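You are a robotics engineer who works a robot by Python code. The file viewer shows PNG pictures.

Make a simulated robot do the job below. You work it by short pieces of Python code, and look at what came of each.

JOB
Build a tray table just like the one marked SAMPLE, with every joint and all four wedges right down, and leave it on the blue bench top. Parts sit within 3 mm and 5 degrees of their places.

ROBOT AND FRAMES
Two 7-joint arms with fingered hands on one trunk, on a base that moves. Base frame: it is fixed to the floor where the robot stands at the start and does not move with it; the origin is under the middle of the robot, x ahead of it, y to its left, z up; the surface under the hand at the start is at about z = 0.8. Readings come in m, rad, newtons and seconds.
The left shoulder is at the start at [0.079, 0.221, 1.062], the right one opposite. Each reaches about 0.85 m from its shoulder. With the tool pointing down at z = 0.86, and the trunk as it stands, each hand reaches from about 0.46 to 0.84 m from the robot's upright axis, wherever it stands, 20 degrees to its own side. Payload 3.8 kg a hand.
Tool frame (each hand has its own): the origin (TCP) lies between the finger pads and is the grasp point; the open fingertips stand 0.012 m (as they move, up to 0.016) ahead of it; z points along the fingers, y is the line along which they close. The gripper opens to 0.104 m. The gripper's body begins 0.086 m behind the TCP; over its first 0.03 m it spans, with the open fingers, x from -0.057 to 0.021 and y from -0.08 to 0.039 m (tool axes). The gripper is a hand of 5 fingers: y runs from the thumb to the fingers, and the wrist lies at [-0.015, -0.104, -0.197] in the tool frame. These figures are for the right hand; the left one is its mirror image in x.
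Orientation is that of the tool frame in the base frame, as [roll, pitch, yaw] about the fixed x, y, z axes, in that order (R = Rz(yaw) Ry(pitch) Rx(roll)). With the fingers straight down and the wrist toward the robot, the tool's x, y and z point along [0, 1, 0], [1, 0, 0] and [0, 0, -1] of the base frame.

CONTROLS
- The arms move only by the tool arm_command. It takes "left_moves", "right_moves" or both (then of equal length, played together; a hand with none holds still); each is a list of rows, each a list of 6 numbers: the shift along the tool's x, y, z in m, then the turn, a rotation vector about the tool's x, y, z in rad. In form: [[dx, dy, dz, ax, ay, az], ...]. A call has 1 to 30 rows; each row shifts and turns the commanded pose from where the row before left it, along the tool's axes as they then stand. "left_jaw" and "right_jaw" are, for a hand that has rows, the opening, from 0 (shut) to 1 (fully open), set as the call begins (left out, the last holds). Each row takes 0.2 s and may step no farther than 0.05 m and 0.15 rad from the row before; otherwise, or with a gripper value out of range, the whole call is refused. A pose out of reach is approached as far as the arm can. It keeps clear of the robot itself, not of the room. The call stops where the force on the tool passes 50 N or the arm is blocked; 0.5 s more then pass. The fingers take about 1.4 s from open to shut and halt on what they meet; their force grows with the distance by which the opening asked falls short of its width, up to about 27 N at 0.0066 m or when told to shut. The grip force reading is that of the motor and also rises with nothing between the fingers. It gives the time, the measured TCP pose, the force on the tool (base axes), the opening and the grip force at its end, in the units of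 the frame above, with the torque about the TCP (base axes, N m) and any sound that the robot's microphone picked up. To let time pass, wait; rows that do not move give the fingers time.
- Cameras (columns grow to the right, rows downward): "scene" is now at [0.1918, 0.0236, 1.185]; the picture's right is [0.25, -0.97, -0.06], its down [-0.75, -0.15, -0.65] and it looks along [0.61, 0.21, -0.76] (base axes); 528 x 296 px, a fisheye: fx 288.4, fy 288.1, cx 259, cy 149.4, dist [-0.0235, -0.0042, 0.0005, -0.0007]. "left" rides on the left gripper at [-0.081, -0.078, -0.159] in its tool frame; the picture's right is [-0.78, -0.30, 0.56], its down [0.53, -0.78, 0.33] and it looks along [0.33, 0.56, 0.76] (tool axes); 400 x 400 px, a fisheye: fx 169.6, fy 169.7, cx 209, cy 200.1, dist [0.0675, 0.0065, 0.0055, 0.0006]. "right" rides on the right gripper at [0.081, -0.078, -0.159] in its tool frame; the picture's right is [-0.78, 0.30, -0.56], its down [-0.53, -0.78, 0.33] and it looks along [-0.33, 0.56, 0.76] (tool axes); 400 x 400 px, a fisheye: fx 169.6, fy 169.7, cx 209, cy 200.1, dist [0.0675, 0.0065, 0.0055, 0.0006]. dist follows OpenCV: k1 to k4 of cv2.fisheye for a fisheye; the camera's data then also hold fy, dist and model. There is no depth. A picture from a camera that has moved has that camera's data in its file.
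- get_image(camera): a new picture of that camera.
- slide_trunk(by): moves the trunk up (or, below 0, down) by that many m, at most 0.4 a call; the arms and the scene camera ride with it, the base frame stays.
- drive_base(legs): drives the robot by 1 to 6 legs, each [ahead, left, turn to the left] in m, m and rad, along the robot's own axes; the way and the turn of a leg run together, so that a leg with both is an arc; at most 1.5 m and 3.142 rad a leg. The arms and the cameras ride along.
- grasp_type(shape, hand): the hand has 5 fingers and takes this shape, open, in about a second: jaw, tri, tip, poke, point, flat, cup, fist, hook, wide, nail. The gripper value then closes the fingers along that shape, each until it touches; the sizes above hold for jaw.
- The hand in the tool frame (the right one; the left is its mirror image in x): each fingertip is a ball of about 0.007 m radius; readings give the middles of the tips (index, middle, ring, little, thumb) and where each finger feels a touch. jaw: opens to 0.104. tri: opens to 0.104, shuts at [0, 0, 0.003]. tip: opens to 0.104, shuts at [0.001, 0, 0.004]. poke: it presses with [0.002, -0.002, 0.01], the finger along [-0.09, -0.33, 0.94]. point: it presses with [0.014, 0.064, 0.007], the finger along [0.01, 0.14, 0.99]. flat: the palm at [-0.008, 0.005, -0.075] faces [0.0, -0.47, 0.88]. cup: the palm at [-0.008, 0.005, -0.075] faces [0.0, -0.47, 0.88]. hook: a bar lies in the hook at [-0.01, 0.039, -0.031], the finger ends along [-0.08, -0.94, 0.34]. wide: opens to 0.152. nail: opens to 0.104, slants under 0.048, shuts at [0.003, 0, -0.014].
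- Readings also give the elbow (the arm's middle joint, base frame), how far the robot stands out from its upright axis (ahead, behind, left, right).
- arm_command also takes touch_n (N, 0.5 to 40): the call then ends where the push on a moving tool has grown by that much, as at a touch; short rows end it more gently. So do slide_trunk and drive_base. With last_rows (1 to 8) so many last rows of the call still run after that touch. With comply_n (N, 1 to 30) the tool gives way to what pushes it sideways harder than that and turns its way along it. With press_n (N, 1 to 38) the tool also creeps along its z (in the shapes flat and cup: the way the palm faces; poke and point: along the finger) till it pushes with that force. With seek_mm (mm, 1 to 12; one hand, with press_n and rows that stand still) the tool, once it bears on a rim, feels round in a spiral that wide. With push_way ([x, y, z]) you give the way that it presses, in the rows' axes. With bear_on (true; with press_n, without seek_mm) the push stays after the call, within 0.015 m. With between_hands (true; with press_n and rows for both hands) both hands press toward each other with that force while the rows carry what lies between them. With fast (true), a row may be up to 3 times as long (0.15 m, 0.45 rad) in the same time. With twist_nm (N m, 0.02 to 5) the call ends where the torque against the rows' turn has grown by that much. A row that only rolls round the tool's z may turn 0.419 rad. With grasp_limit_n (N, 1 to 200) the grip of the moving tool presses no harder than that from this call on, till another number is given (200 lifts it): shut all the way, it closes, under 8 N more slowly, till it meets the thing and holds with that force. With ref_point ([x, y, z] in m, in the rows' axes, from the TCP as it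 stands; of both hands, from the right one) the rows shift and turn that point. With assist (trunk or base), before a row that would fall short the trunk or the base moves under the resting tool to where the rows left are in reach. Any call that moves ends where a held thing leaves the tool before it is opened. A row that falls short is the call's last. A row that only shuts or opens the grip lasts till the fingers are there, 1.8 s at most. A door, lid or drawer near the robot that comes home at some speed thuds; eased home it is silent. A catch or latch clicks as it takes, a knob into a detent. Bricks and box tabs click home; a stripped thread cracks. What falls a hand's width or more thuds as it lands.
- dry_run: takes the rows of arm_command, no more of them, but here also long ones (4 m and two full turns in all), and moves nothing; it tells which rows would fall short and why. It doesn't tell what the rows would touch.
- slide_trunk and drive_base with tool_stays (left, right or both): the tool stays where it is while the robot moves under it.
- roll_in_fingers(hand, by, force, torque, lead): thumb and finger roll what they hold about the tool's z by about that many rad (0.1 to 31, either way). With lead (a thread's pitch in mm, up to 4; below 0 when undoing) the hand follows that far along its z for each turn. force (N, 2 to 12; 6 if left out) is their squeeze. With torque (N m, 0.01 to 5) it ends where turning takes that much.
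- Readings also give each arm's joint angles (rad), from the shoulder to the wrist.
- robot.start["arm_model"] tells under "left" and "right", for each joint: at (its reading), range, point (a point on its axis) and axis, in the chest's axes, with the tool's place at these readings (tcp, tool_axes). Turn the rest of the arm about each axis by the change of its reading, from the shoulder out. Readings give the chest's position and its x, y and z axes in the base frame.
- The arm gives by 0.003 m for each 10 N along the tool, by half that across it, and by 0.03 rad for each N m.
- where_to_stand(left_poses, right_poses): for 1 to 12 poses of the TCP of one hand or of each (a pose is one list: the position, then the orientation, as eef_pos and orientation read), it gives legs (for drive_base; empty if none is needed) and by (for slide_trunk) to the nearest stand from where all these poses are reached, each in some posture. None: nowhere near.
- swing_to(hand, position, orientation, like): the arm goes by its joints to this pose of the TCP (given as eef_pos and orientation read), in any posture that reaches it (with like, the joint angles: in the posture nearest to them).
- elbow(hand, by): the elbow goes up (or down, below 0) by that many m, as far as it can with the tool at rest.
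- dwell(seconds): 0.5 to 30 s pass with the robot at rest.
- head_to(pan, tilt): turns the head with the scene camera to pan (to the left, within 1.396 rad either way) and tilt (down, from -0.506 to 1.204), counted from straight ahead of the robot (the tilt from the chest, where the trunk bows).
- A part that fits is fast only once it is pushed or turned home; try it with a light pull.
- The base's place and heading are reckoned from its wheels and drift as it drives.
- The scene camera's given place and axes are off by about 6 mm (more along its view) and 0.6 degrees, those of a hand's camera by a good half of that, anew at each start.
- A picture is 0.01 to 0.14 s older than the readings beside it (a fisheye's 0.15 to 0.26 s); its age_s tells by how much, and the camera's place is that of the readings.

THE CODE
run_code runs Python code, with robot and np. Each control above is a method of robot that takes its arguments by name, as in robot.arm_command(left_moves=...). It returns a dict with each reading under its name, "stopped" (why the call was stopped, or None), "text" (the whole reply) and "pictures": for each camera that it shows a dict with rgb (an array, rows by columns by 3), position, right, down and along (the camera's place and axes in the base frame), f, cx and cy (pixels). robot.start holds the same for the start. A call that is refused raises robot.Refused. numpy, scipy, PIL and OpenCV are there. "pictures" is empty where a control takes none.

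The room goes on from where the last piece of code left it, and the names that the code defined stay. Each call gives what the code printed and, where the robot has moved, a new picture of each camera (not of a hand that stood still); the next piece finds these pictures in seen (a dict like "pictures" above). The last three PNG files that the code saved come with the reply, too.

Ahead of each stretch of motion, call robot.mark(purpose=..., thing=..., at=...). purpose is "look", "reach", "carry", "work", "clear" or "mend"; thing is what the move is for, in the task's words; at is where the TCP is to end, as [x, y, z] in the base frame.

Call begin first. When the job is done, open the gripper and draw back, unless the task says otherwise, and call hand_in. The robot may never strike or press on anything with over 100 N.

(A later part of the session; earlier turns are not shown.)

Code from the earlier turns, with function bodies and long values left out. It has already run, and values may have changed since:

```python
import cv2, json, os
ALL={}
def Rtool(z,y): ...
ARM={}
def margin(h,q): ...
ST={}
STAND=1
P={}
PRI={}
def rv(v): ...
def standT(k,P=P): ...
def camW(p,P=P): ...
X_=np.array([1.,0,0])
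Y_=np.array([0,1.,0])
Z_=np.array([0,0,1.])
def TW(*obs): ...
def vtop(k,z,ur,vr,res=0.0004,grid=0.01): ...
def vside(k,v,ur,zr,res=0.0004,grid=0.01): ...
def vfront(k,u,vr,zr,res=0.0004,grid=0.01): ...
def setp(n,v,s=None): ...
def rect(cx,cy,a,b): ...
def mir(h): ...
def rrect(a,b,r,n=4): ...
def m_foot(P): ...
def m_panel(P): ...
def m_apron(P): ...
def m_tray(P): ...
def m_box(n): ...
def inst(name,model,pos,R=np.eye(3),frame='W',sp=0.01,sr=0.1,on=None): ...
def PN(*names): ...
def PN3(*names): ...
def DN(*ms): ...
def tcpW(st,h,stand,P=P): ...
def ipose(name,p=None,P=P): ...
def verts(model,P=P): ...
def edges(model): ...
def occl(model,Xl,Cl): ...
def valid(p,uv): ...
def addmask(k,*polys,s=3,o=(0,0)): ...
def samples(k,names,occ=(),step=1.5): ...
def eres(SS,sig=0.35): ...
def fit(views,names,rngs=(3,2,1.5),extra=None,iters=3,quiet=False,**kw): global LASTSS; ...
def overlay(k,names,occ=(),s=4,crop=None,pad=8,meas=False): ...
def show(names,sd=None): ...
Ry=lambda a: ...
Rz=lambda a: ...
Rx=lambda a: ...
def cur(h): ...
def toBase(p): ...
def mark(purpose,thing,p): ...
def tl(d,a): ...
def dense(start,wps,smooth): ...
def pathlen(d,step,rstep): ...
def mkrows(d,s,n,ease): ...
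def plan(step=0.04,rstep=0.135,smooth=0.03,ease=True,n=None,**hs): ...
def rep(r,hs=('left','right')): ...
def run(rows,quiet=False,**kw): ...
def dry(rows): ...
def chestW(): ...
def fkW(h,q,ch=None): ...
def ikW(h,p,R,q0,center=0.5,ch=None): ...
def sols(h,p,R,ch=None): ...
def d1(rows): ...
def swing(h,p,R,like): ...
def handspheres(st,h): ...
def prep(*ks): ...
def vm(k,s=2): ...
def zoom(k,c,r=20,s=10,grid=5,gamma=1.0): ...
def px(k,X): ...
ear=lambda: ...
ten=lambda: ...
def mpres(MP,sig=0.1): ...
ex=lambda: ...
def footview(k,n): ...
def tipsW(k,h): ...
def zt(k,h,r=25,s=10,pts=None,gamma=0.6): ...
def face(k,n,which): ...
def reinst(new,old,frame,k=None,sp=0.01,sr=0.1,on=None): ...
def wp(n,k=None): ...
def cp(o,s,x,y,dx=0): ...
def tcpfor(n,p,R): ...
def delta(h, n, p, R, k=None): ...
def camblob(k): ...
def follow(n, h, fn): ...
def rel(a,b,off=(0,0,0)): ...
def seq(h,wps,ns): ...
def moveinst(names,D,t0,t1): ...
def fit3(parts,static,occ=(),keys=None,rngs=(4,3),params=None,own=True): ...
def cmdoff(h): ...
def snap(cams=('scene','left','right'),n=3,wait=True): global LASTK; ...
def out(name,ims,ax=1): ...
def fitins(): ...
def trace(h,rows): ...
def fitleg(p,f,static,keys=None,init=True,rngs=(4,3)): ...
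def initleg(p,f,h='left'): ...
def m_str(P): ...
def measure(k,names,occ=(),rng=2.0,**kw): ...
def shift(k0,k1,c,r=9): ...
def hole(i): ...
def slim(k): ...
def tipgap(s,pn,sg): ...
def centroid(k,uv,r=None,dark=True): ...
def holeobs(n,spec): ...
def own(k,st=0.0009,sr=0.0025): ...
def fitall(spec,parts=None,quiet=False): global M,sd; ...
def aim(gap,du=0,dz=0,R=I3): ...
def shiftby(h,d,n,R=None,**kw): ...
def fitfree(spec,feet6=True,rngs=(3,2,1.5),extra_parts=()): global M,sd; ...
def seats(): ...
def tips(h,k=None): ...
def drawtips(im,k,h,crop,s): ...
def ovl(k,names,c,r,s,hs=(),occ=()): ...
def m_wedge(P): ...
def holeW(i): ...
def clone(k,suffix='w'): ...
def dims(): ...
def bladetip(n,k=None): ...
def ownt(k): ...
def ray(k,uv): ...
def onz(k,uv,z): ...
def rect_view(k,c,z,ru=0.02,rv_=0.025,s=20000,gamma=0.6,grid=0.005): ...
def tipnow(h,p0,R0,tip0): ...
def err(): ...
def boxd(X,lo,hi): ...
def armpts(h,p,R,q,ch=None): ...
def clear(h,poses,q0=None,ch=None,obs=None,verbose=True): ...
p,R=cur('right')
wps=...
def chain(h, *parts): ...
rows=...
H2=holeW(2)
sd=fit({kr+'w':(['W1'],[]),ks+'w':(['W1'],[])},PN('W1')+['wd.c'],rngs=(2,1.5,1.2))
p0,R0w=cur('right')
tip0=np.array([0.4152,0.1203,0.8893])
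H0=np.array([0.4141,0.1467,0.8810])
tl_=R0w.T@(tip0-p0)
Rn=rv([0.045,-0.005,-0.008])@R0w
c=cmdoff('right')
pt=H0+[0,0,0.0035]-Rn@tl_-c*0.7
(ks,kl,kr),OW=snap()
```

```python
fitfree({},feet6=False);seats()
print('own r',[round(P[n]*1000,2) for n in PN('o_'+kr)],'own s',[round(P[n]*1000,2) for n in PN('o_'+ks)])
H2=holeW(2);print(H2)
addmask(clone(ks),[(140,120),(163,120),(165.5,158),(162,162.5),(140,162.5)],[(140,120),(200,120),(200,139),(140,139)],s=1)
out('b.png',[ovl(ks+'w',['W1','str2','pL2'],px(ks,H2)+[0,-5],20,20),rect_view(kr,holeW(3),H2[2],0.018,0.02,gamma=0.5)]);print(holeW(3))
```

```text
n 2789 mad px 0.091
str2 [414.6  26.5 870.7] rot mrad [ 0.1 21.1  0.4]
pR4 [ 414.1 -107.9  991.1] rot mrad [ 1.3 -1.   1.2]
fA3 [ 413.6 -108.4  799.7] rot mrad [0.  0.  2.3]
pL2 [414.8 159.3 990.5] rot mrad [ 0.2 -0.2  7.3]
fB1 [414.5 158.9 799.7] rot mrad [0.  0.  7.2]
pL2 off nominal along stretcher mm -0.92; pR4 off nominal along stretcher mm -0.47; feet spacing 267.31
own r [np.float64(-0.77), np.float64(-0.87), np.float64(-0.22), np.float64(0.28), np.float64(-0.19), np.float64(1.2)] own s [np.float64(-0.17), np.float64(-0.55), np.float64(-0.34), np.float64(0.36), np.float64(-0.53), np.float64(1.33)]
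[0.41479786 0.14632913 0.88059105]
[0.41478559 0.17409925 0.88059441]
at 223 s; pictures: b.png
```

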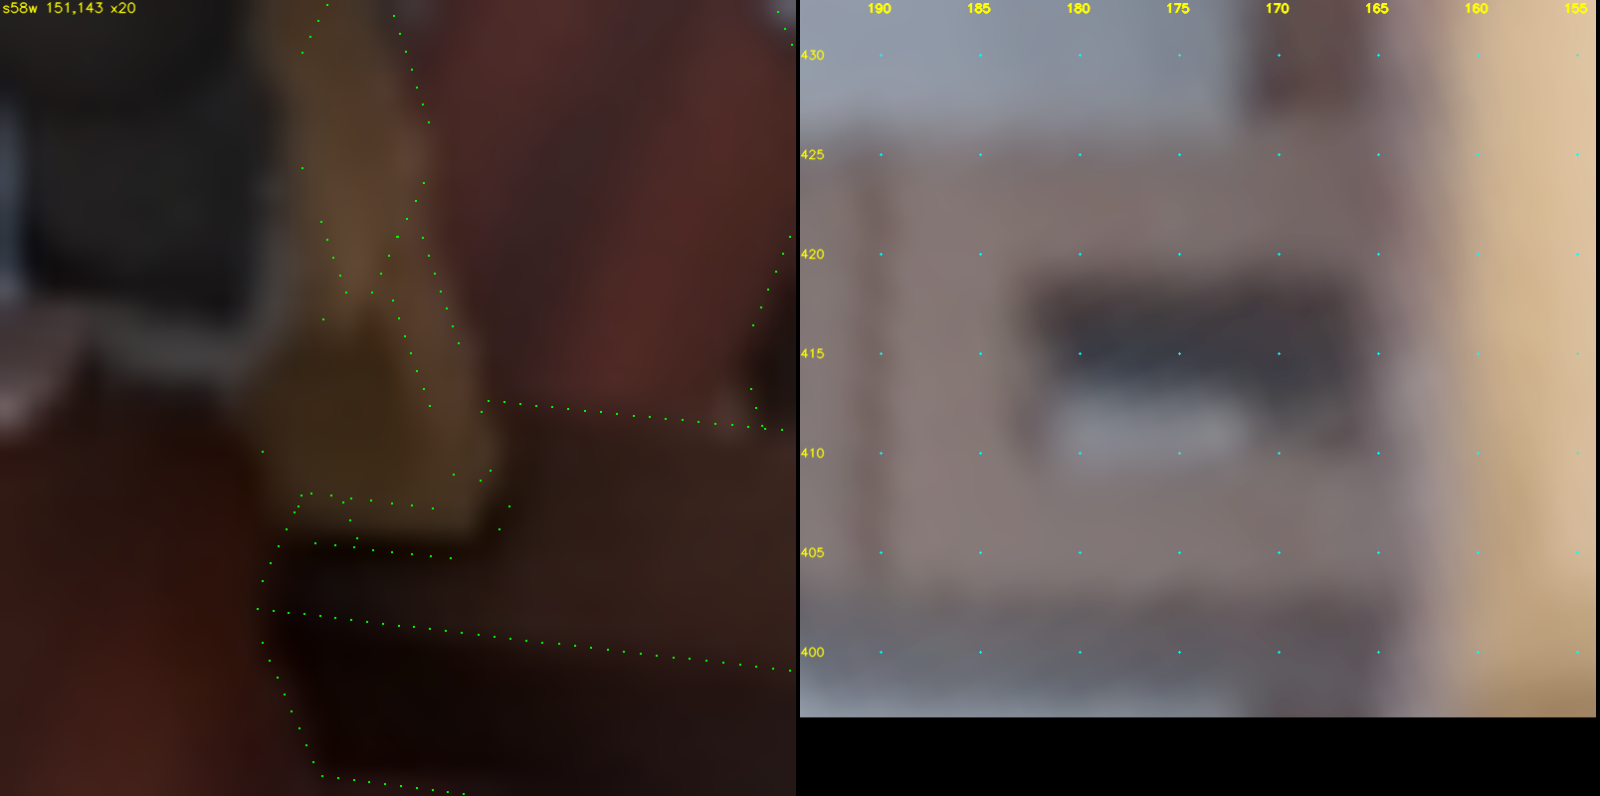

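```python
mark('work','second wedge',[0.4155,0.1465,0.896])
p,R=cur('right')
r=run(seq('right',[(p+[0.0006,0.0006,-0.001],R),(p+[0.0006,0.0006,-0.011],R)],[1,3]),touch_n=4);print(np.round(err()*1000,2))
if not r['stopped']:
    r=shiftby('right',[0,0,-0.021],5,touch_n=6);print(np.round(err()*1000,2))
(ks,kl,kr),OW=snap();print(standT(STAND)[0]@np.array(ST['right_mean force']))
out('b.png',[ovl(ks,['W1','str2','pL2','fB1'],px(ks,H2)+[0,-5],26,15,['right']),zoom(ks,px(ks,H2)+[0,-5],26,15,grid=10,gamma=0.6)])
```

```text
t 224.0 stopped: None
  right [415.6 146.3 914.1] z [ 0.009  0.354 -0.935] y [ 1.    -0.018  0.002] F [-0.  -1.1  0.7] T [0.01 0.02 0.01] open 0.0086 grip 9.0 q [ 2.16  0.05 -1.74  1.8   1.13 -1.2   2.05]
  > right_touch: [[0.0009, 0.008, 0.0049], -, -, -, [0.0012, -0.0107, 0.0027]]
  > right joints allow a turn about the tool's z of: [1.571, -1.047]
[ 0.53  0.13 -7.23]
t 225.6 stopped: None
  right [415.6 146.4 895.2] z [ 0.009  0.357 -0.934] y [ 1.    -0.017  0.003] F [-0.4 -1.8  4.1] T [0.02 0.01 0.03] open 0.0087 grip 8.7 q [ 2.12  0.04 -1.77  1.8   1.08 -1.19  2.08]
  > right_touch: [[0.0009, 0.0085, 0.0049], -, -, -, [0.001, -0.0103, 0.0026]]
  > right joints allow a turn about the tool's z of: [1.745, -2.793]
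[  0.51   0.38 -26.13]
[-0.42626087 -0.9050976   4.87      ]
at 228 s; pictures: scene, right, b.png
```

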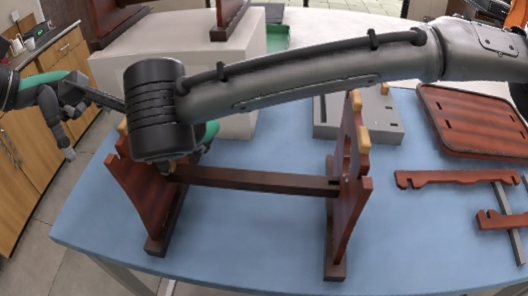

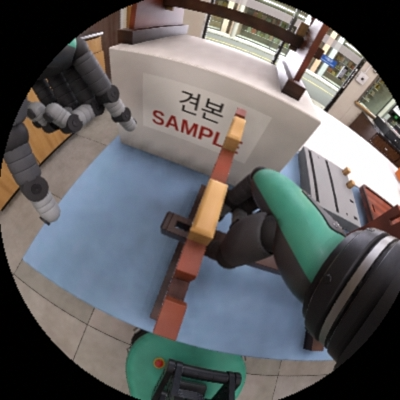

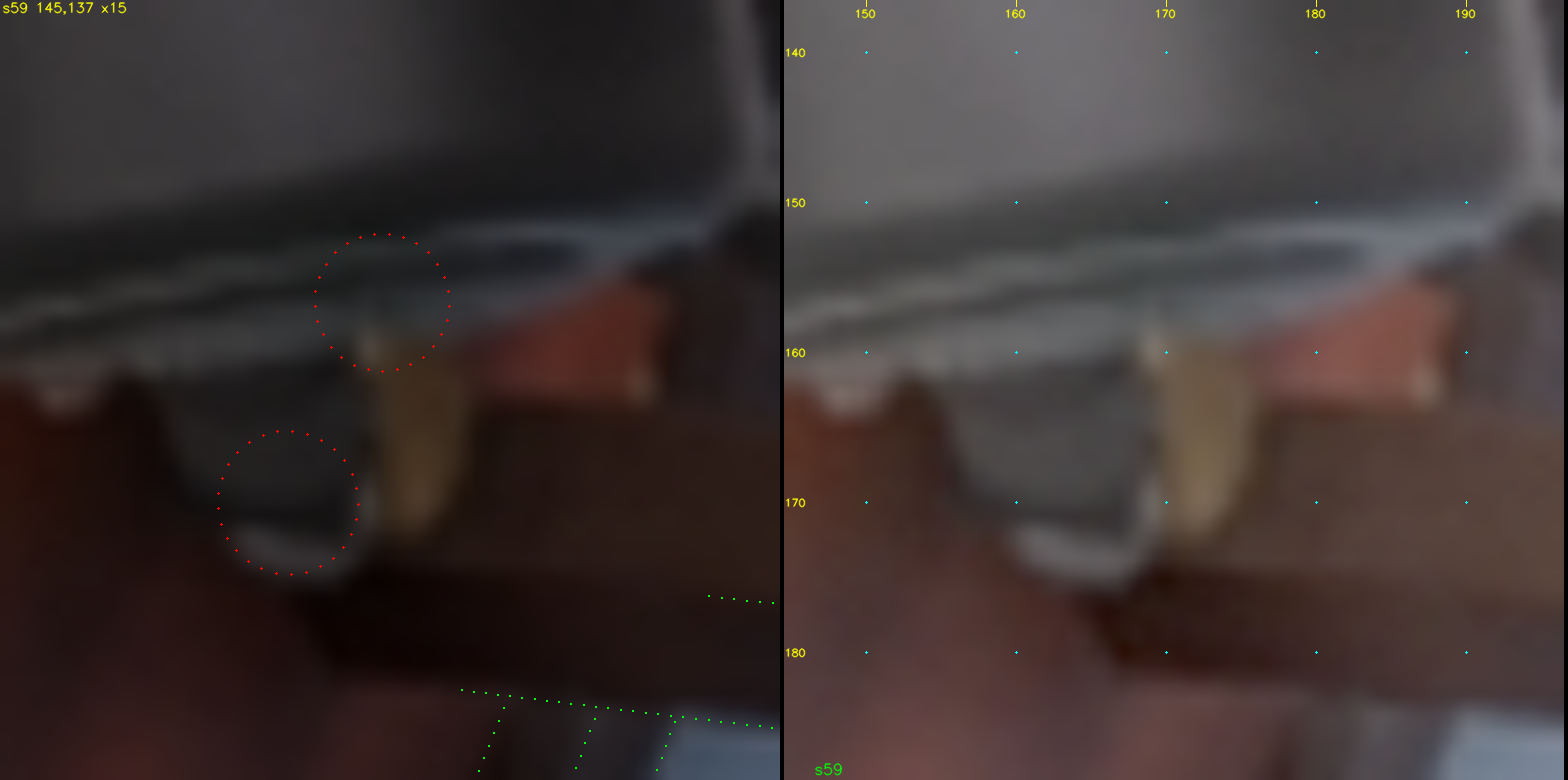

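```python
print(ST['stands out'],ST['chest position'],ST['chest axes'],ST['robot x, y, heading'])
print(np.round(ST['left_joint angles'],2))
for j in robot.start['arm_model']['left']['joints'] if 'joints' in robot.start['arm_model']['left'] else []: print(j['range'])
RWl=Rtool(tl(-Y_,21),X_)
def chW(ub,vb,dz,yaw=0):
    Rc=rv([0,0,yaw])@np.array([[0.97,0,-0.243],[0,1,0],[0.243,0,0.97]]).T
    return np.array([ub,vb,1.0729+dz])+rv([0,0,yaw])@[0.042,0,0],Rc
print(chestW(),chW(-0.04,-0.05,0))
T_={'w2':np.array([0.730,-0.2355,0.852]),'w3':np.array([0.7878,-0.2355,0.852]),'oL':np.array([0.414,0.175,0.896]),'iR':np.array([0.413,-0.093,0.896])}
q0=np.array(ST['left_joint angles'])
for ub in(0.03,0.06):
  for vb in(-0.2,-0.3,-0.4):
    for dz in(0,0.08,0.14):
        ch=chW(ub,vb,dz);s='%.2f %.2f %.2f '%(ub,vb,dz)
        for n,p in T_.items():
            q=q0.copy()
            for t in np.linspace(0.25,1,4): q,e=ikW('left',cur('left')[0]*(1-t)+p*t+[0,0,0.2*np.sin(np.pi*t)],RWl,q,ch=chW(-0.04*(1-t)+ub*t,-0.05*(1-t)+vb*t,dz*t))
            (b,e,q),=clear('left',[(p,RWl)],q,ch,verbose=False)
            s+='| %s e%.3f m%.2f c%.3f %s-%s '%(n,e,margin('left',q).min(),*b)
        print(s)
```

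```text
[0.514, 0.363, 0.576, 0.339] [0.0214, -0.0481, 1.0725] [[0.8894, 0.3885, -0.241], [-0.4003, 0.9164, 0.0002], [0.221, 0.0963, 0.9705]] [-0.0161, -0.0659, 0.409]
[ 1.54  1.83 -1.12  2.18  1.86 -0.94  0.5 ]
(array([ 4.45255377e-04, -5.26438197e-02,  1.07250000e+00]), array([[ 9.70515493e-01, -1.65670082e-03,  2.41033055e-01],
       [ 1.65718047e-03,  9.99998607e-01,  2.00716023e-04],
       [-2.41033051e-01,  2.04637260e-04,  9.70516886e-01]])) (array([ 0.002 , -0.05  ,  1.0729]), array([[ 0.97 ,  0.   ,  0.243],
       [ 0.   ,  1.   ,  0.   ],
       [-0.243,  0.   ,  0.97 ]]))
0.03 -0.20 0.00 | w2 e0.000 m0.72 c0.015 fore-pR | w3 e0.000 m0.50 c0.016 fore-pR | oL e0.000 m0.22 c0.025 palm-pL | iR e0.102 m0.00 c0.024 palm-pR 
0.03 -0.20 0.08 | w2 e0.000 m0.69 c0.018 fore-pR | w3 e0.000 m0.44 c0.025 fore-pR | oL e0.000 m0.25 c0.025 palm-pL | iR e0.083 m0.00 c0.024 palm-pR 
0.03 -0.20 0.14 | w2 e0.000 m0.63 c0.021 fore-pR | w3 e0.000 m0.24 c0.035 fore-pR | oL e0.000 m0.32 c0.025 palm-pL | iR e0.025 m0.00 c0.024 palm-pR 
0.03 -0.30 0.00 | w2 e0.000 m0.97 c0.003 fore-pR | w3 e0.000 m0.77 c0.002 fore-pR | oL e0.000 m0.46 c0.025 palm-pL | iR e0.084 m0.00 c0.024 palm-pR 
0.03 -0.30 0.08 | w2 e0.000 m0.94 c0.010 fore-pR | w3 e0.000 m0.73 c0.015 fore-pR | oL e0.000 m0.50 c0.025 palm-pL | iR e0.064 m0.00 c0.024 palm-pR 
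0.03 -0.30 0.14 | w2 e0.000 m0.89 c0.016 fore-pR | w3 e0.000 m0.64 c0.029 fore-pR | oL e0.000 m0.58 c0.025 palm-pL | iR e0.008 m0.00 c0.024 palm-pR 
0.03 -0.40 0.00 | w2 e0.000 m1.10 c-0.014 fore-pR | w3 e0.000 m0.95 c-0.019 fore-pR | oL e0.000 m0.58 c0.025 palm-pL | iR e0.000 m0.04 c0.024 palm-pR 
0.03 -0.40 0.08 | w2 e0.000 m1.13 c0.000 fore-pR | w3 e0.000 m0.86 c0.004 fore-pR | oL e0.000 m0.61 c0.025 palm-pL | iR e0.000 m0.07 c0.024 palm-pR 
0.03 -0.40 0.14 | w2 e0.000 m1.07 c0.011 fore-pR | w3 e0.000 m0.71 c0.025 fore-pR | oL e0.000 m0.51 c0.025 palm-pL | iR e0.000 m0.15 c0.024 palm-pR 
0.06 -0.20 0.00 | w2 e0.000 m0.79 c0.003 upper-pL | w3 e0.000 m0.63 c0.037 fore-pR | oL e0.000 m0.15 c0.025 palm-pL | iR e0.184 m0.00 c0.024 palm-pR 
0.06 -0.20 0.08 | w2 e0.000 m0.77 c0.024 fore-pR | w3 e0.000 m0.59 c0.040 fore-pR | oL e0.000 m0.18 c0.025 palm-pL | iR e0.161 m0.00 c0.024 palm-pR 
0.06 -0.20 0.14 | w2 e0.000 m0.72 c0.026 fore-pR | w3 e0.000 m0.52 c0.043 fore-pR | oL e0.000 m0.25 c0.025 palm-pL | iR e0.082 m0.00 c0.024 palm-pR 
0.06 -0.30 0.00 | w2 e0.000 m1.00 c0.011 fore-pR | w3 e0.000 m0.89 c0.019 fore-pR | oL e0.000 m0.36 c0.025 palm-pL | iR e0.151 m0.00 c0.024 palm-pR 
0.06 -0.30 0.08 | w2 e0.000 m1.02 c0.015 fore-pR | w3 e0.000 m0.85 c0.026 fore-pR | oL e0.000 m0.40 c0.025 palm-pL | iR e0.133 m0.00 c0.024 palm-pR 
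0.06 -0.30 0.14 | w2 e0.000 m0.97 c0.019 fore-pR | w3 e0.000 m0.79 c0.034 fore-pR | oL e0.000 m0.48 c0.025 palm-pL | iR e0.062 m0.00 c0.024 palm-pR 
0.06 -0.40 0.00 | w2 e0.000 m0.97 c-0.008 fore-pR | w3 e0.000 m1.08 c-0.009 fore-pR | oL e0.000 m0.50 c0.025 palm-pL | iR e0.021 m0.00 c0.024 palm-pR 
0.06 -0.40 0.08 | w2 e0.000 m1.04 c0.004 fore-pR | w3 e0.000 m1.03 c0.007 fore-pR | oL e0.000 m0.52 c0.025 palm-pL | iR e0.002 m0.00 c0.024 palm-pR 
0.06 -0.40 0.14 | w2 e0.000 m1.13 c0.013 fore-pR | w3 e0.000 m0.97 c0.023 fore-pR | oL e0.000 m0.55 c0.025 palm-pL | iR e0.000 m0.08 c0.024 palm-pR
at 228 s; pictures: none, as the robot has not moved
```

```python
def drawarm(k,h,s=3,rads=(0.03,)):
    p=ALL[k];st=p['st'];Rs,ts=standT(p['stand']);Rc=np.array(st['chest axes']).T;u,s_,vt=np.linalg.svd(Rc);ch=(Rs@np.array(st['chest position'])+ts,Rs@u@vt)
    _,_,Pj=fkW(h,np.array(st[h+'_joint angles']),ch);im=cv2.resize(p['rgb'],None,fx=s,fy=s,interpolation=cv2.INTER_CUBIC);Rcam,tc=camW(p)
    print(np.round(Pj,3),Rs@np.array(st[h+'_elbow'])+ts)
    el,wr=Pj[3],Pj[5]
    for t in np.linspace(0,1,7):
        C=el+(wr-el)*t;d=C-tc;d/=np.linalg.norm(d);a=np.cross(d,Z_+0.1);a/=np.linalg.norm(a);b=np.cross(d,a)
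        for r_ in rads:
            for w in np.linspace(0,2*np.pi,60):
                q=(px(k,C+r_*(a*np.cos(w)+b*np.sin(w)))+0.5)*s;cv2.circle(im,(int(q[0]),int(q[1])),1,(255,0,0),-1)
    return im
out('a.png',[drawarm('s59','right')])
```

```text
[[ 0.039 -0.205  1.063]
 [ 0.039 -0.274  1.063]
 [ 0.123 -0.277  1.09 ]
 [ 0.32  -0.257  1.146]
 [ 0.336 -0.151  1.128]
 [ 0.309  0.064  1.074]
 [ 0.342  0.079  1.033]] [ 0.32251913 -0.25713059  1.145     ]
at 228 s; pictures: a.png
```

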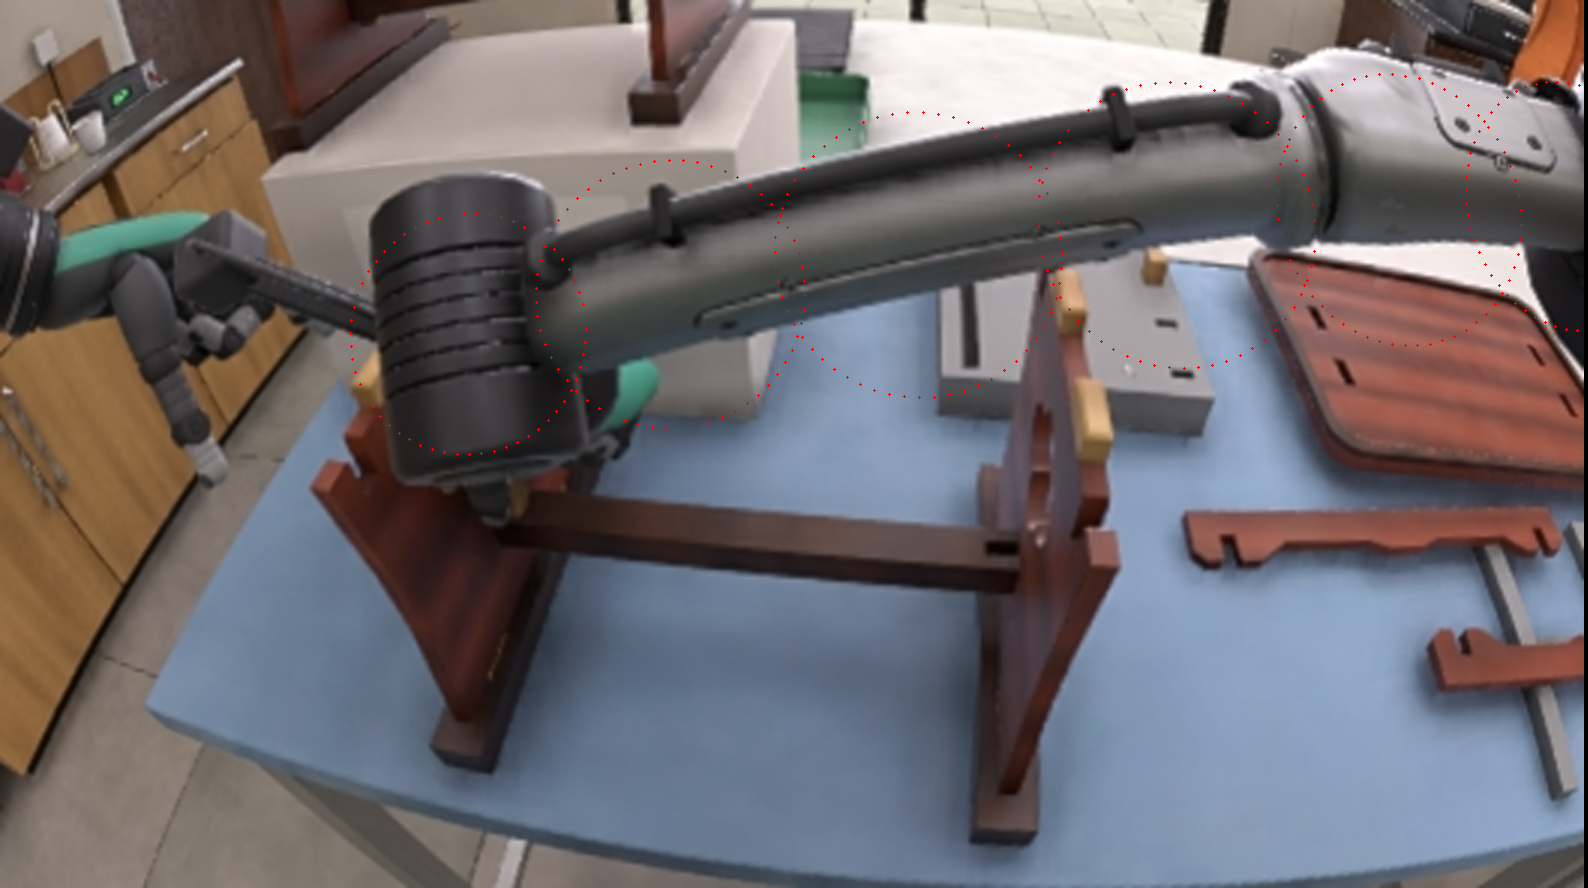

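```python
def armpts(h,p,R,q,ch=None):
    sg=1 if h=='right' else -1
    _,_,Pj=fkW(h,q,ch);seg=lambda nm,a,b,r_,n:[(nm,a+(b-a)*t,r_) for t in np.linspace(0,1,n)]
    pts=seg('upper',Pj[2],Pj[3],0.05,6)+seg('elb',Pj[3],Pj[4],0.038,4)+seg('fore',Pj[4],Pj[5],0.024,10)
    for nm,x,r_ in (('wrist',[-0.015,-0.104,-0.197],0.045),('palm',[-0.015,-0.06,-0.15],0.042),('palm',[-0.017,-0.02,-0.11],0.04),('knuck',[-0.03,0.02,-0.085],0.028),('knuck',[-0.04,0.0,-0.07],0.018),('cam',[0.081,-0.085,-0.17],0.03)):
        pts.append((nm,p+R@(np.array(x)*[sg,1,1]),r_))
    return pts
for ub in(0.0,0.03,0.05):
  for vb in(-0.25,-0.32,-0.4):
    for dz in(0,0.08,0.14):
        ch=chW(ub,vb,dz);s='%.2f %.2f %.2f '%(ub,vb,dz)
        for n,p in T_.items():
            q=q0.copy()
            for t in np.linspace(0.25,1,4): q,e=ikW('left',cur('left')[0]*(1-t)+p*t+[0,0,0.2*np.sin(np.pi*t)],RWl,q,ch=chW(-0.04*(1-t)+ub*t,-0.05*(1-t)+vb*t,dz*t))
            (b,e,q),=clear('left',[(p,RWl)],q,ch,verbose=False)
            s+='| %s e%.3f m%.2f(%d) c%.3f %s '%(n,e,margin('left',q).min(),margin('left',q).argmin()+1,b[0],b[1])
        print(s)
print(ARM['left']['rg'])
```

```text
0.00 -0.25 0.00 | w2 e0.000 m0.76(2) c0.022 fore | w3 e0.000 m0.46(2) c0.013 elb | oL e0.000 m0.44(4) c0.025 palm | iR e0.041 m0.00(4) c0.024 palm 
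0.00 -0.25 0.08 | w2 e0.000 m0.72(2) c0.027 fore | w3 e0.002 m0.16(4) c0.025 elb | oL e0.000 m0.47(4) c0.025 palm | iR e0.023 m0.00(4) c0.024 palm 
0.00 -0.25 0.14 | w2 e0.000 m0.66(2) c0.033 fore | w3 e0.039 m0.42(4) c0.037 fore | oL e0.000 m0.53(4) c0.025 palm | iR e0.000 m0.04(4) c0.024 palm 
0.00 -0.32 0.00 | w2 e0.000 m0.92(2) c0.011 fore | w3 e0.000 m0.62(4) c0.004 elb | oL e0.000 m0.58(2) c0.025 palm | iR e0.009 m0.00(4) c0.024 palm 
0.00 -0.32 0.08 | w2 e0.000 m0.88(2) c0.019 fore | w3 e0.000 m0.47(4) c0.018 elb | oL e0.000 m0.61(2) c0.025 palm | iR e0.000 m0.02(4) c0.024 palm 
0.00 -0.32 0.14 | w2 e0.000 m0.82(2) c0.027 fore | w3 e0.010 m0.27(4) c0.041 fore | oL e0.000 m0.62(5) c0.025 palm | iR e0.000 m0.10(4) c0.024 palm 
0.00 -0.40 0.00 | w2 e0.000 m1.07(2) c-0.001 fore | w3 e0.000 m0.65(4) c-0.025 upper | oL e0.000 m0.68(2) c0.025 palm | iR e0.000 m0.12(4) c0.024 palm 
0.00 -0.40 0.08 | w2 e0.000 m1.03(2) c0.012 fore | w3 e0.000 m0.50(4) c0.012 elb | oL e0.000 m0.60(5) c0.025 palm | iR e0.000 m0.15(4) c0.024 palm 
0.00 -0.40 0.14 | w2 e0.000 m0.96(2) c0.024 fore | w3 e0.006 m0.08(4) c0.049 knuck | oL e0.000 m0.46(5) c0.025 palm | iR e0.000 m0.23(4) c0.024 palm 
0.03 -0.25 0.00 | w2 e0.000 m0.85(2) c0.032 fore | w3 e0.000 m0.65(2) c0.039 fore | oL e0.000 m0.37(4) c0.025 palm | iR e0.108 m0.00(4) c0.024 palm 
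0.03 -0.25 0.08 | w2 e0.000 m0.82(2) c0.035 fore | w3 e0.000 m0.60(2) c0.043 fore | oL e0.000 m0.40(4) c0.025 palm | iR e0.088 m0.00(4) c0.024 palm 
0.03 -0.25 0.14 | w2 e0.000 m0.77(2) c0.038 fore | w3 e0.000 m0.51(2) c0.049 fore | oL e0.000 m0.46(4) c0.025 palm | iR e0.028 m0.00(4) c0.024 palm 
0.03 -0.32 0.00 | w2 e0.000 m1.02(2) c0.021 fore | w3 e0.000 m0.81(2) c0.025 fore | oL e0.000 m0.48(2) c0.025 palm | iR e0.067 m0.00(4) c0.024 palm 
0.03 -0.32 0.08 | w2 e0.000 m0.98(2) c0.026 fore | w3 e0.000 m0.77(2) c0.032 fore | oL e0.000 m0.51(2) c0.025 palm | iR e0.048 m0.00(4) c0.024 palm 
0.03 -0.32 0.14 | w2 e0.000 m0.93(2) c0.031 fore | w3 e0.000 m0.69(2) c0.042 fore | oL e0.000 m0.58(2) c0.025 palm | iR e0.000 m0.01(4) c0.024 palm 
0.03 -0.40 0.00 | w2 e0.000 m1.10(6) c0.005 fore | w3 e0.000 m0.95(4) c-0.012 upper | oL e0.000 m0.58(2) c0.025 palm | iR e0.000 m0.04(4) c0.024 palm 
0.03 -0.40 0.08 | w2 e0.000 m1.13(2) c0.015 fore | w3 e0.000 m0.86(4) c0.015 elb | oL e0.000 m0.61(2) c0.025 palm | iR e0.000 m0.07(4) c0.024 palm 
0.03 -0.40 0.14 | w2 e0.000 m1.07(2) c0.025 fore | w3 e0.000 m0.71(4) c0.031 elb | oL e0.000 m0.51(5) c0.025 palm | iR e0.000 m0.15(4) c0.024 palm 
0.05 -0.25 0.00 | w2 e0.000 m0.90(2) c0.020 upper | w3 e0.000 m0.73(2) c0.049 knuck | oL e0.000 m0.33(4) c0.025 palm | iR e0.162 m0.00(4) c0.024 palm 
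0.05 -0.25 0.08 | w2 e0.000 m0.87(2) c0.040 fore | w3 e0.000 m0.69(2) c0.049 knuck | oL e0.000 m0.36(4) c0.025 palm | iR e0.140 m0.00(4) c0.024 palm 
0.05 -0.25 0.14 | w2 e0.000 m0.83(2) c0.042 fore | w3 e0.000 m0.62(2) c0.049 knuck | oL e0.000 m0.42(4) c0.025 palm | iR e0.067 m0.00(4) c0.024 palm 
0.05 -0.32 0.00 | w2 e0.000 m1.04(4) c0.027 fore | w3 e0.000 m0.89(2) c0.036 upper | oL e0.000 m0.42(2) c0.025 palm | iR e0.107 m0.00(4) c0.024 palm 
0.05 -0.32 0.08 | w2 e0.000 m1.04(2) c0.030 fore | w3 e0.000 m0.85(2) c0.041 fore | oL e0.000 m0.45(2) c0.025 palm | iR e0.089 m0.00(4) c0.024 palm 
0.05 -0.32 0.14 | w2 e0.000 m0.99(2) c0.035 fore | w3 e0.000 m0.79(2) c0.047 fore | oL e0.000 m0.52(2) c0.025 palm | iR e0.028 m0.00(4) c0.024 palm 
0.05 -0.40 0.00 | w2 e0.000 m1.03(4) c0.010 fore | w3 e0.000 m1.04(2) c-0.006 upper | oL e0.000 m0.53(2) c0.025 palm | iR e0.007 m0.00(4) c0.024 palm 
0.05 -0.40 0.08 | w2 e0.000 m1.09(4) c0.018 fore | w3 e0.000 m0.99(2) c0.024 elb | oL e0.000 m0.55(2) c0.025 palm | iR e0.000 m0.02(4) c0.024 palm 
0.05 -0.40 0.14 | w2 e0.000 m1.14(2) c0.027 fore | w3 e0.000 m0.91(4) c0.035 elb | oL e0.000 m0.54(5) c0.025 palm | iR e0.000 m0.10(4) c0.024 palm 
[[-1.15192  2.96706]
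 [-0.40143  2.56563]
 [-2.56563  2.56563]
 [ 0.03491  2.51327]
 [-2.86234  2.86234]
 [-2.00713  2.00713]
 [-3.00197  3.00197]]
at 228 s; pictures: none, as the robot has not moved
```

```python
print(list(ALL.keys()))
def big(k,s=2,g=0.7):
    im=cv2.resize(ALL[k]['rgb'],None,fx=s,fy=s,interpolation=cv2.INTER_CUBIC);im=(255*(im/255.)**g).astype(np.uint8);cv2.putText(im,k,(4,14),0,0.5,(255,255,0),1);return im
out('a.png',[big('r57'),big('l57')]);out('b.png',[big('s50',3)])
```

```text
['s0', 'l0', 'r0', 's1', 's2', 's3', 'l1', 'r1', 'r2a', 's4', 'l2', 'r2', 'r3', 'l3', 's5', 'r4', 's6', 'r5', 's7', 'l5', 's11', 'l11', 'r11', 's12', 'l12', 'r12', 's13', 'l13', 'r13', 's14', 'l14', 'r14', 's15', 'l15', 'r15', 's16', 'l16', 'r16', 's17', 'l17', 'r17', 's18', 'l18', 'r18', 's19', 'l19', 'r19', 'r20', 's21', 'l21', 'r21', 's22', 'l22', 'r22', 's23', 'l23', 'r23', 's24', 'l24', 'r24', 's25', 'l25', 'r25', 's26', 'l26', 'r26', 's27', 'l27', 'r27', 's28', 'l28', 'r28', 's29', 'l29', 'r29', 's30', 'l30', 'r30', 's31', 'l31', 'r31', 's32', 'l32', 'r32', 's33', 'l33', 'r33', 's34', 'l34', 'r34', 's35', 'l35', 'r35', 's36', 'l36', 'r36', 's37', 'l37', 'r37', 's38', 'l38', 'r38', 's39', 'l39', 'r39', 's40', 'l40', 'r40', 's41', 'l41', 'r41', 's42', 'l42', 'r42', 's43', 'l43', 'r43', 's44', 'l44', 'r44', 's45', 'l45', 'r45', 's46', 'l46', 'r46', 's47', 'l47', 'r47', 's48', 'l48', 'r48', 's49', 'l49', 'r49', 's50', 'l50', 'r50', 's51', 'l51', 'r51', 's52', 'l52', 'r52', 's53', 'l53', 'r53', 'r52w', 'r53w', 's52w', 's54', 'l54', 'r54', 's55', 'l55', 'r55', 's56', 'l56', 'r56', 's57', 'l57', 'r57', 'r57w', 's57w', 's58', 'l58', 'r58', 's58w', 's59', 'l59', 'r59']
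at 228 s; pictures: a.png, b.png
```

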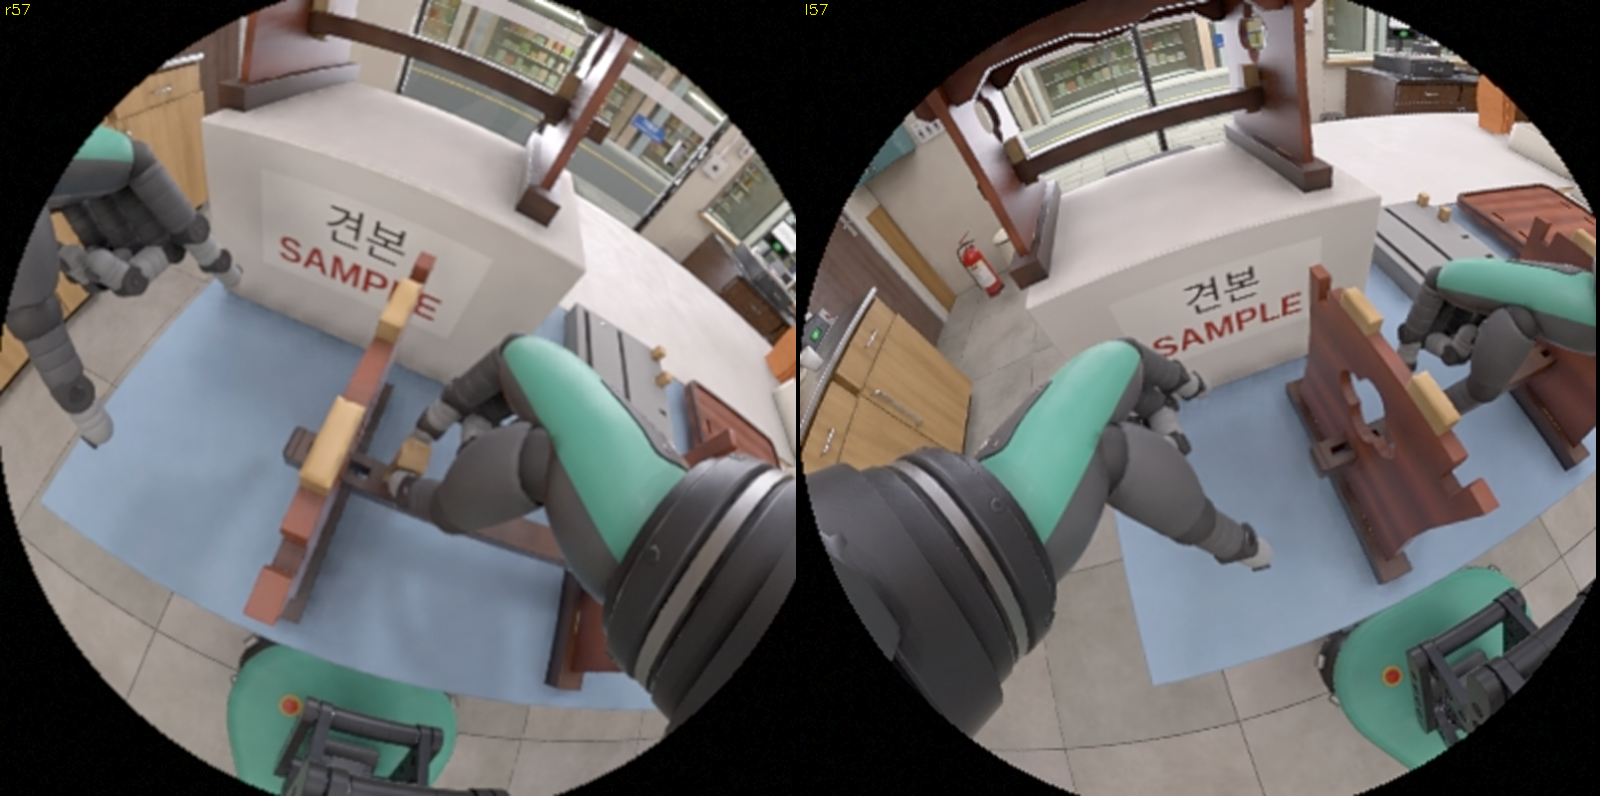

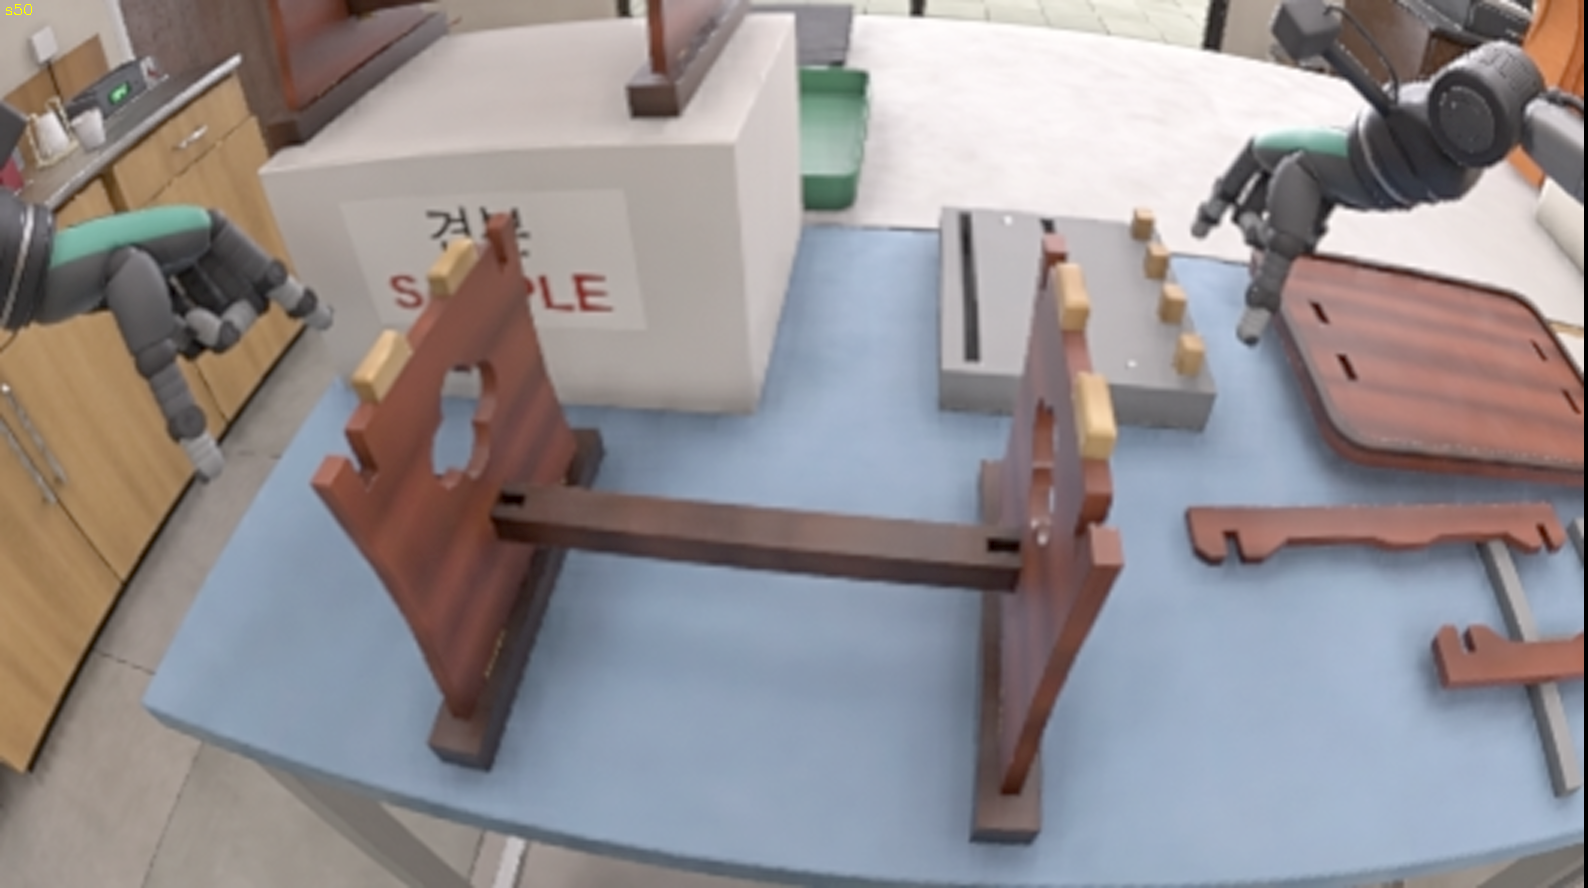

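```python
def tri(obs):
    A=np.zeros((3,3));b=np.zeros(3)
    for k,uv in obs.items():
        t,d=ray(k,uv);M_=np.eye(3)-np.outer(d,d);A+=M_;b+=M_@t
    return np.linalg.solve(A,b)
print('red button',tri({'r57':(145,353),'l57':((1392-800)/2,338)}),tri({'r57':(145,353),'r53':(146,355)}))
print('wheel L',tri({'r57':(123,327),'l57':((1325-800)/2,327)}))
for z in(0.1,0.2,0.3): print(z,[np.round(onz('r57',uv,z),3) for uv in((135,322),(165,329),(200,339),(227,355),(114,355))])
for uv in((90,254),(146,295),(110,256),(500,291),(525,283),(480,295)):
    t,d=ray('s50',uv);print(uv,[np.round(t+d*(u-t[0])/d[0],3) for u in(0.31,0.35)])
out('a.png',[big('s0',1.5),big('s2',1.5)]);out('b.png',[big('r0'),big('r1')])
```

```text
red button [0.04940052 0.08857218 0.27058029] [ 6.27214624  1.39307916 17.99776703]
wheel L [0.17146053 0.21211701 0.40492131]
0.1 [array([0.124, 0.181, 0.1  ]), array([0.146, 0.022, 0.1  ]), array([ 0.148, -0.178,  0.1  ]), array([ 0.091, -0.361,  0.1  ]), array([-0.084,  0.218,  0.1  ])]
0.2 [array([0.146, 0.178, 0.2  ]), array([0.166, 0.035, 0.2  ]), array([ 0.168, -0.145,  0.2  ]), array([ 0.116, -0.31 ,  0.2  ]), array([-0.041,  0.212,  0.2  ])]
0.3 [array([0.168, 0.175, 0.3  ]), array([0.185, 0.047, 0.3  ]), array([ 0.187, -0.112,  0.3  ]), array([ 0.141, -0.259,  0.3  ]), array([0.001, 0.205, 0.3  ])]
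(90, 254) [array([0.31 , 0.391, 0.659]), array([0.35 , 0.507, 0.516])]
(146, 295) [array([0.31 , 0.354, 0.388]), array([0.35 , 0.46 , 0.173])]
(110, 256) [array([0.31 , 0.31 , 0.695]), array([0.35 , 0.405, 0.562])]
(500, 291) [array([ 0.31 , -0.586,  0.611]), array([ 0.35 , -0.733,  0.456])]
(525, 283) [array([ 0.31 , -0.673,  0.631]), array([ 0.35 , -0.843,  0.481])]
(480, 295) [array([ 0.31 , -0.513,  0.612]), array([ 0.35 , -0.64 ,  0.457])]
at 228 s; pictures: a.png, b.png
```

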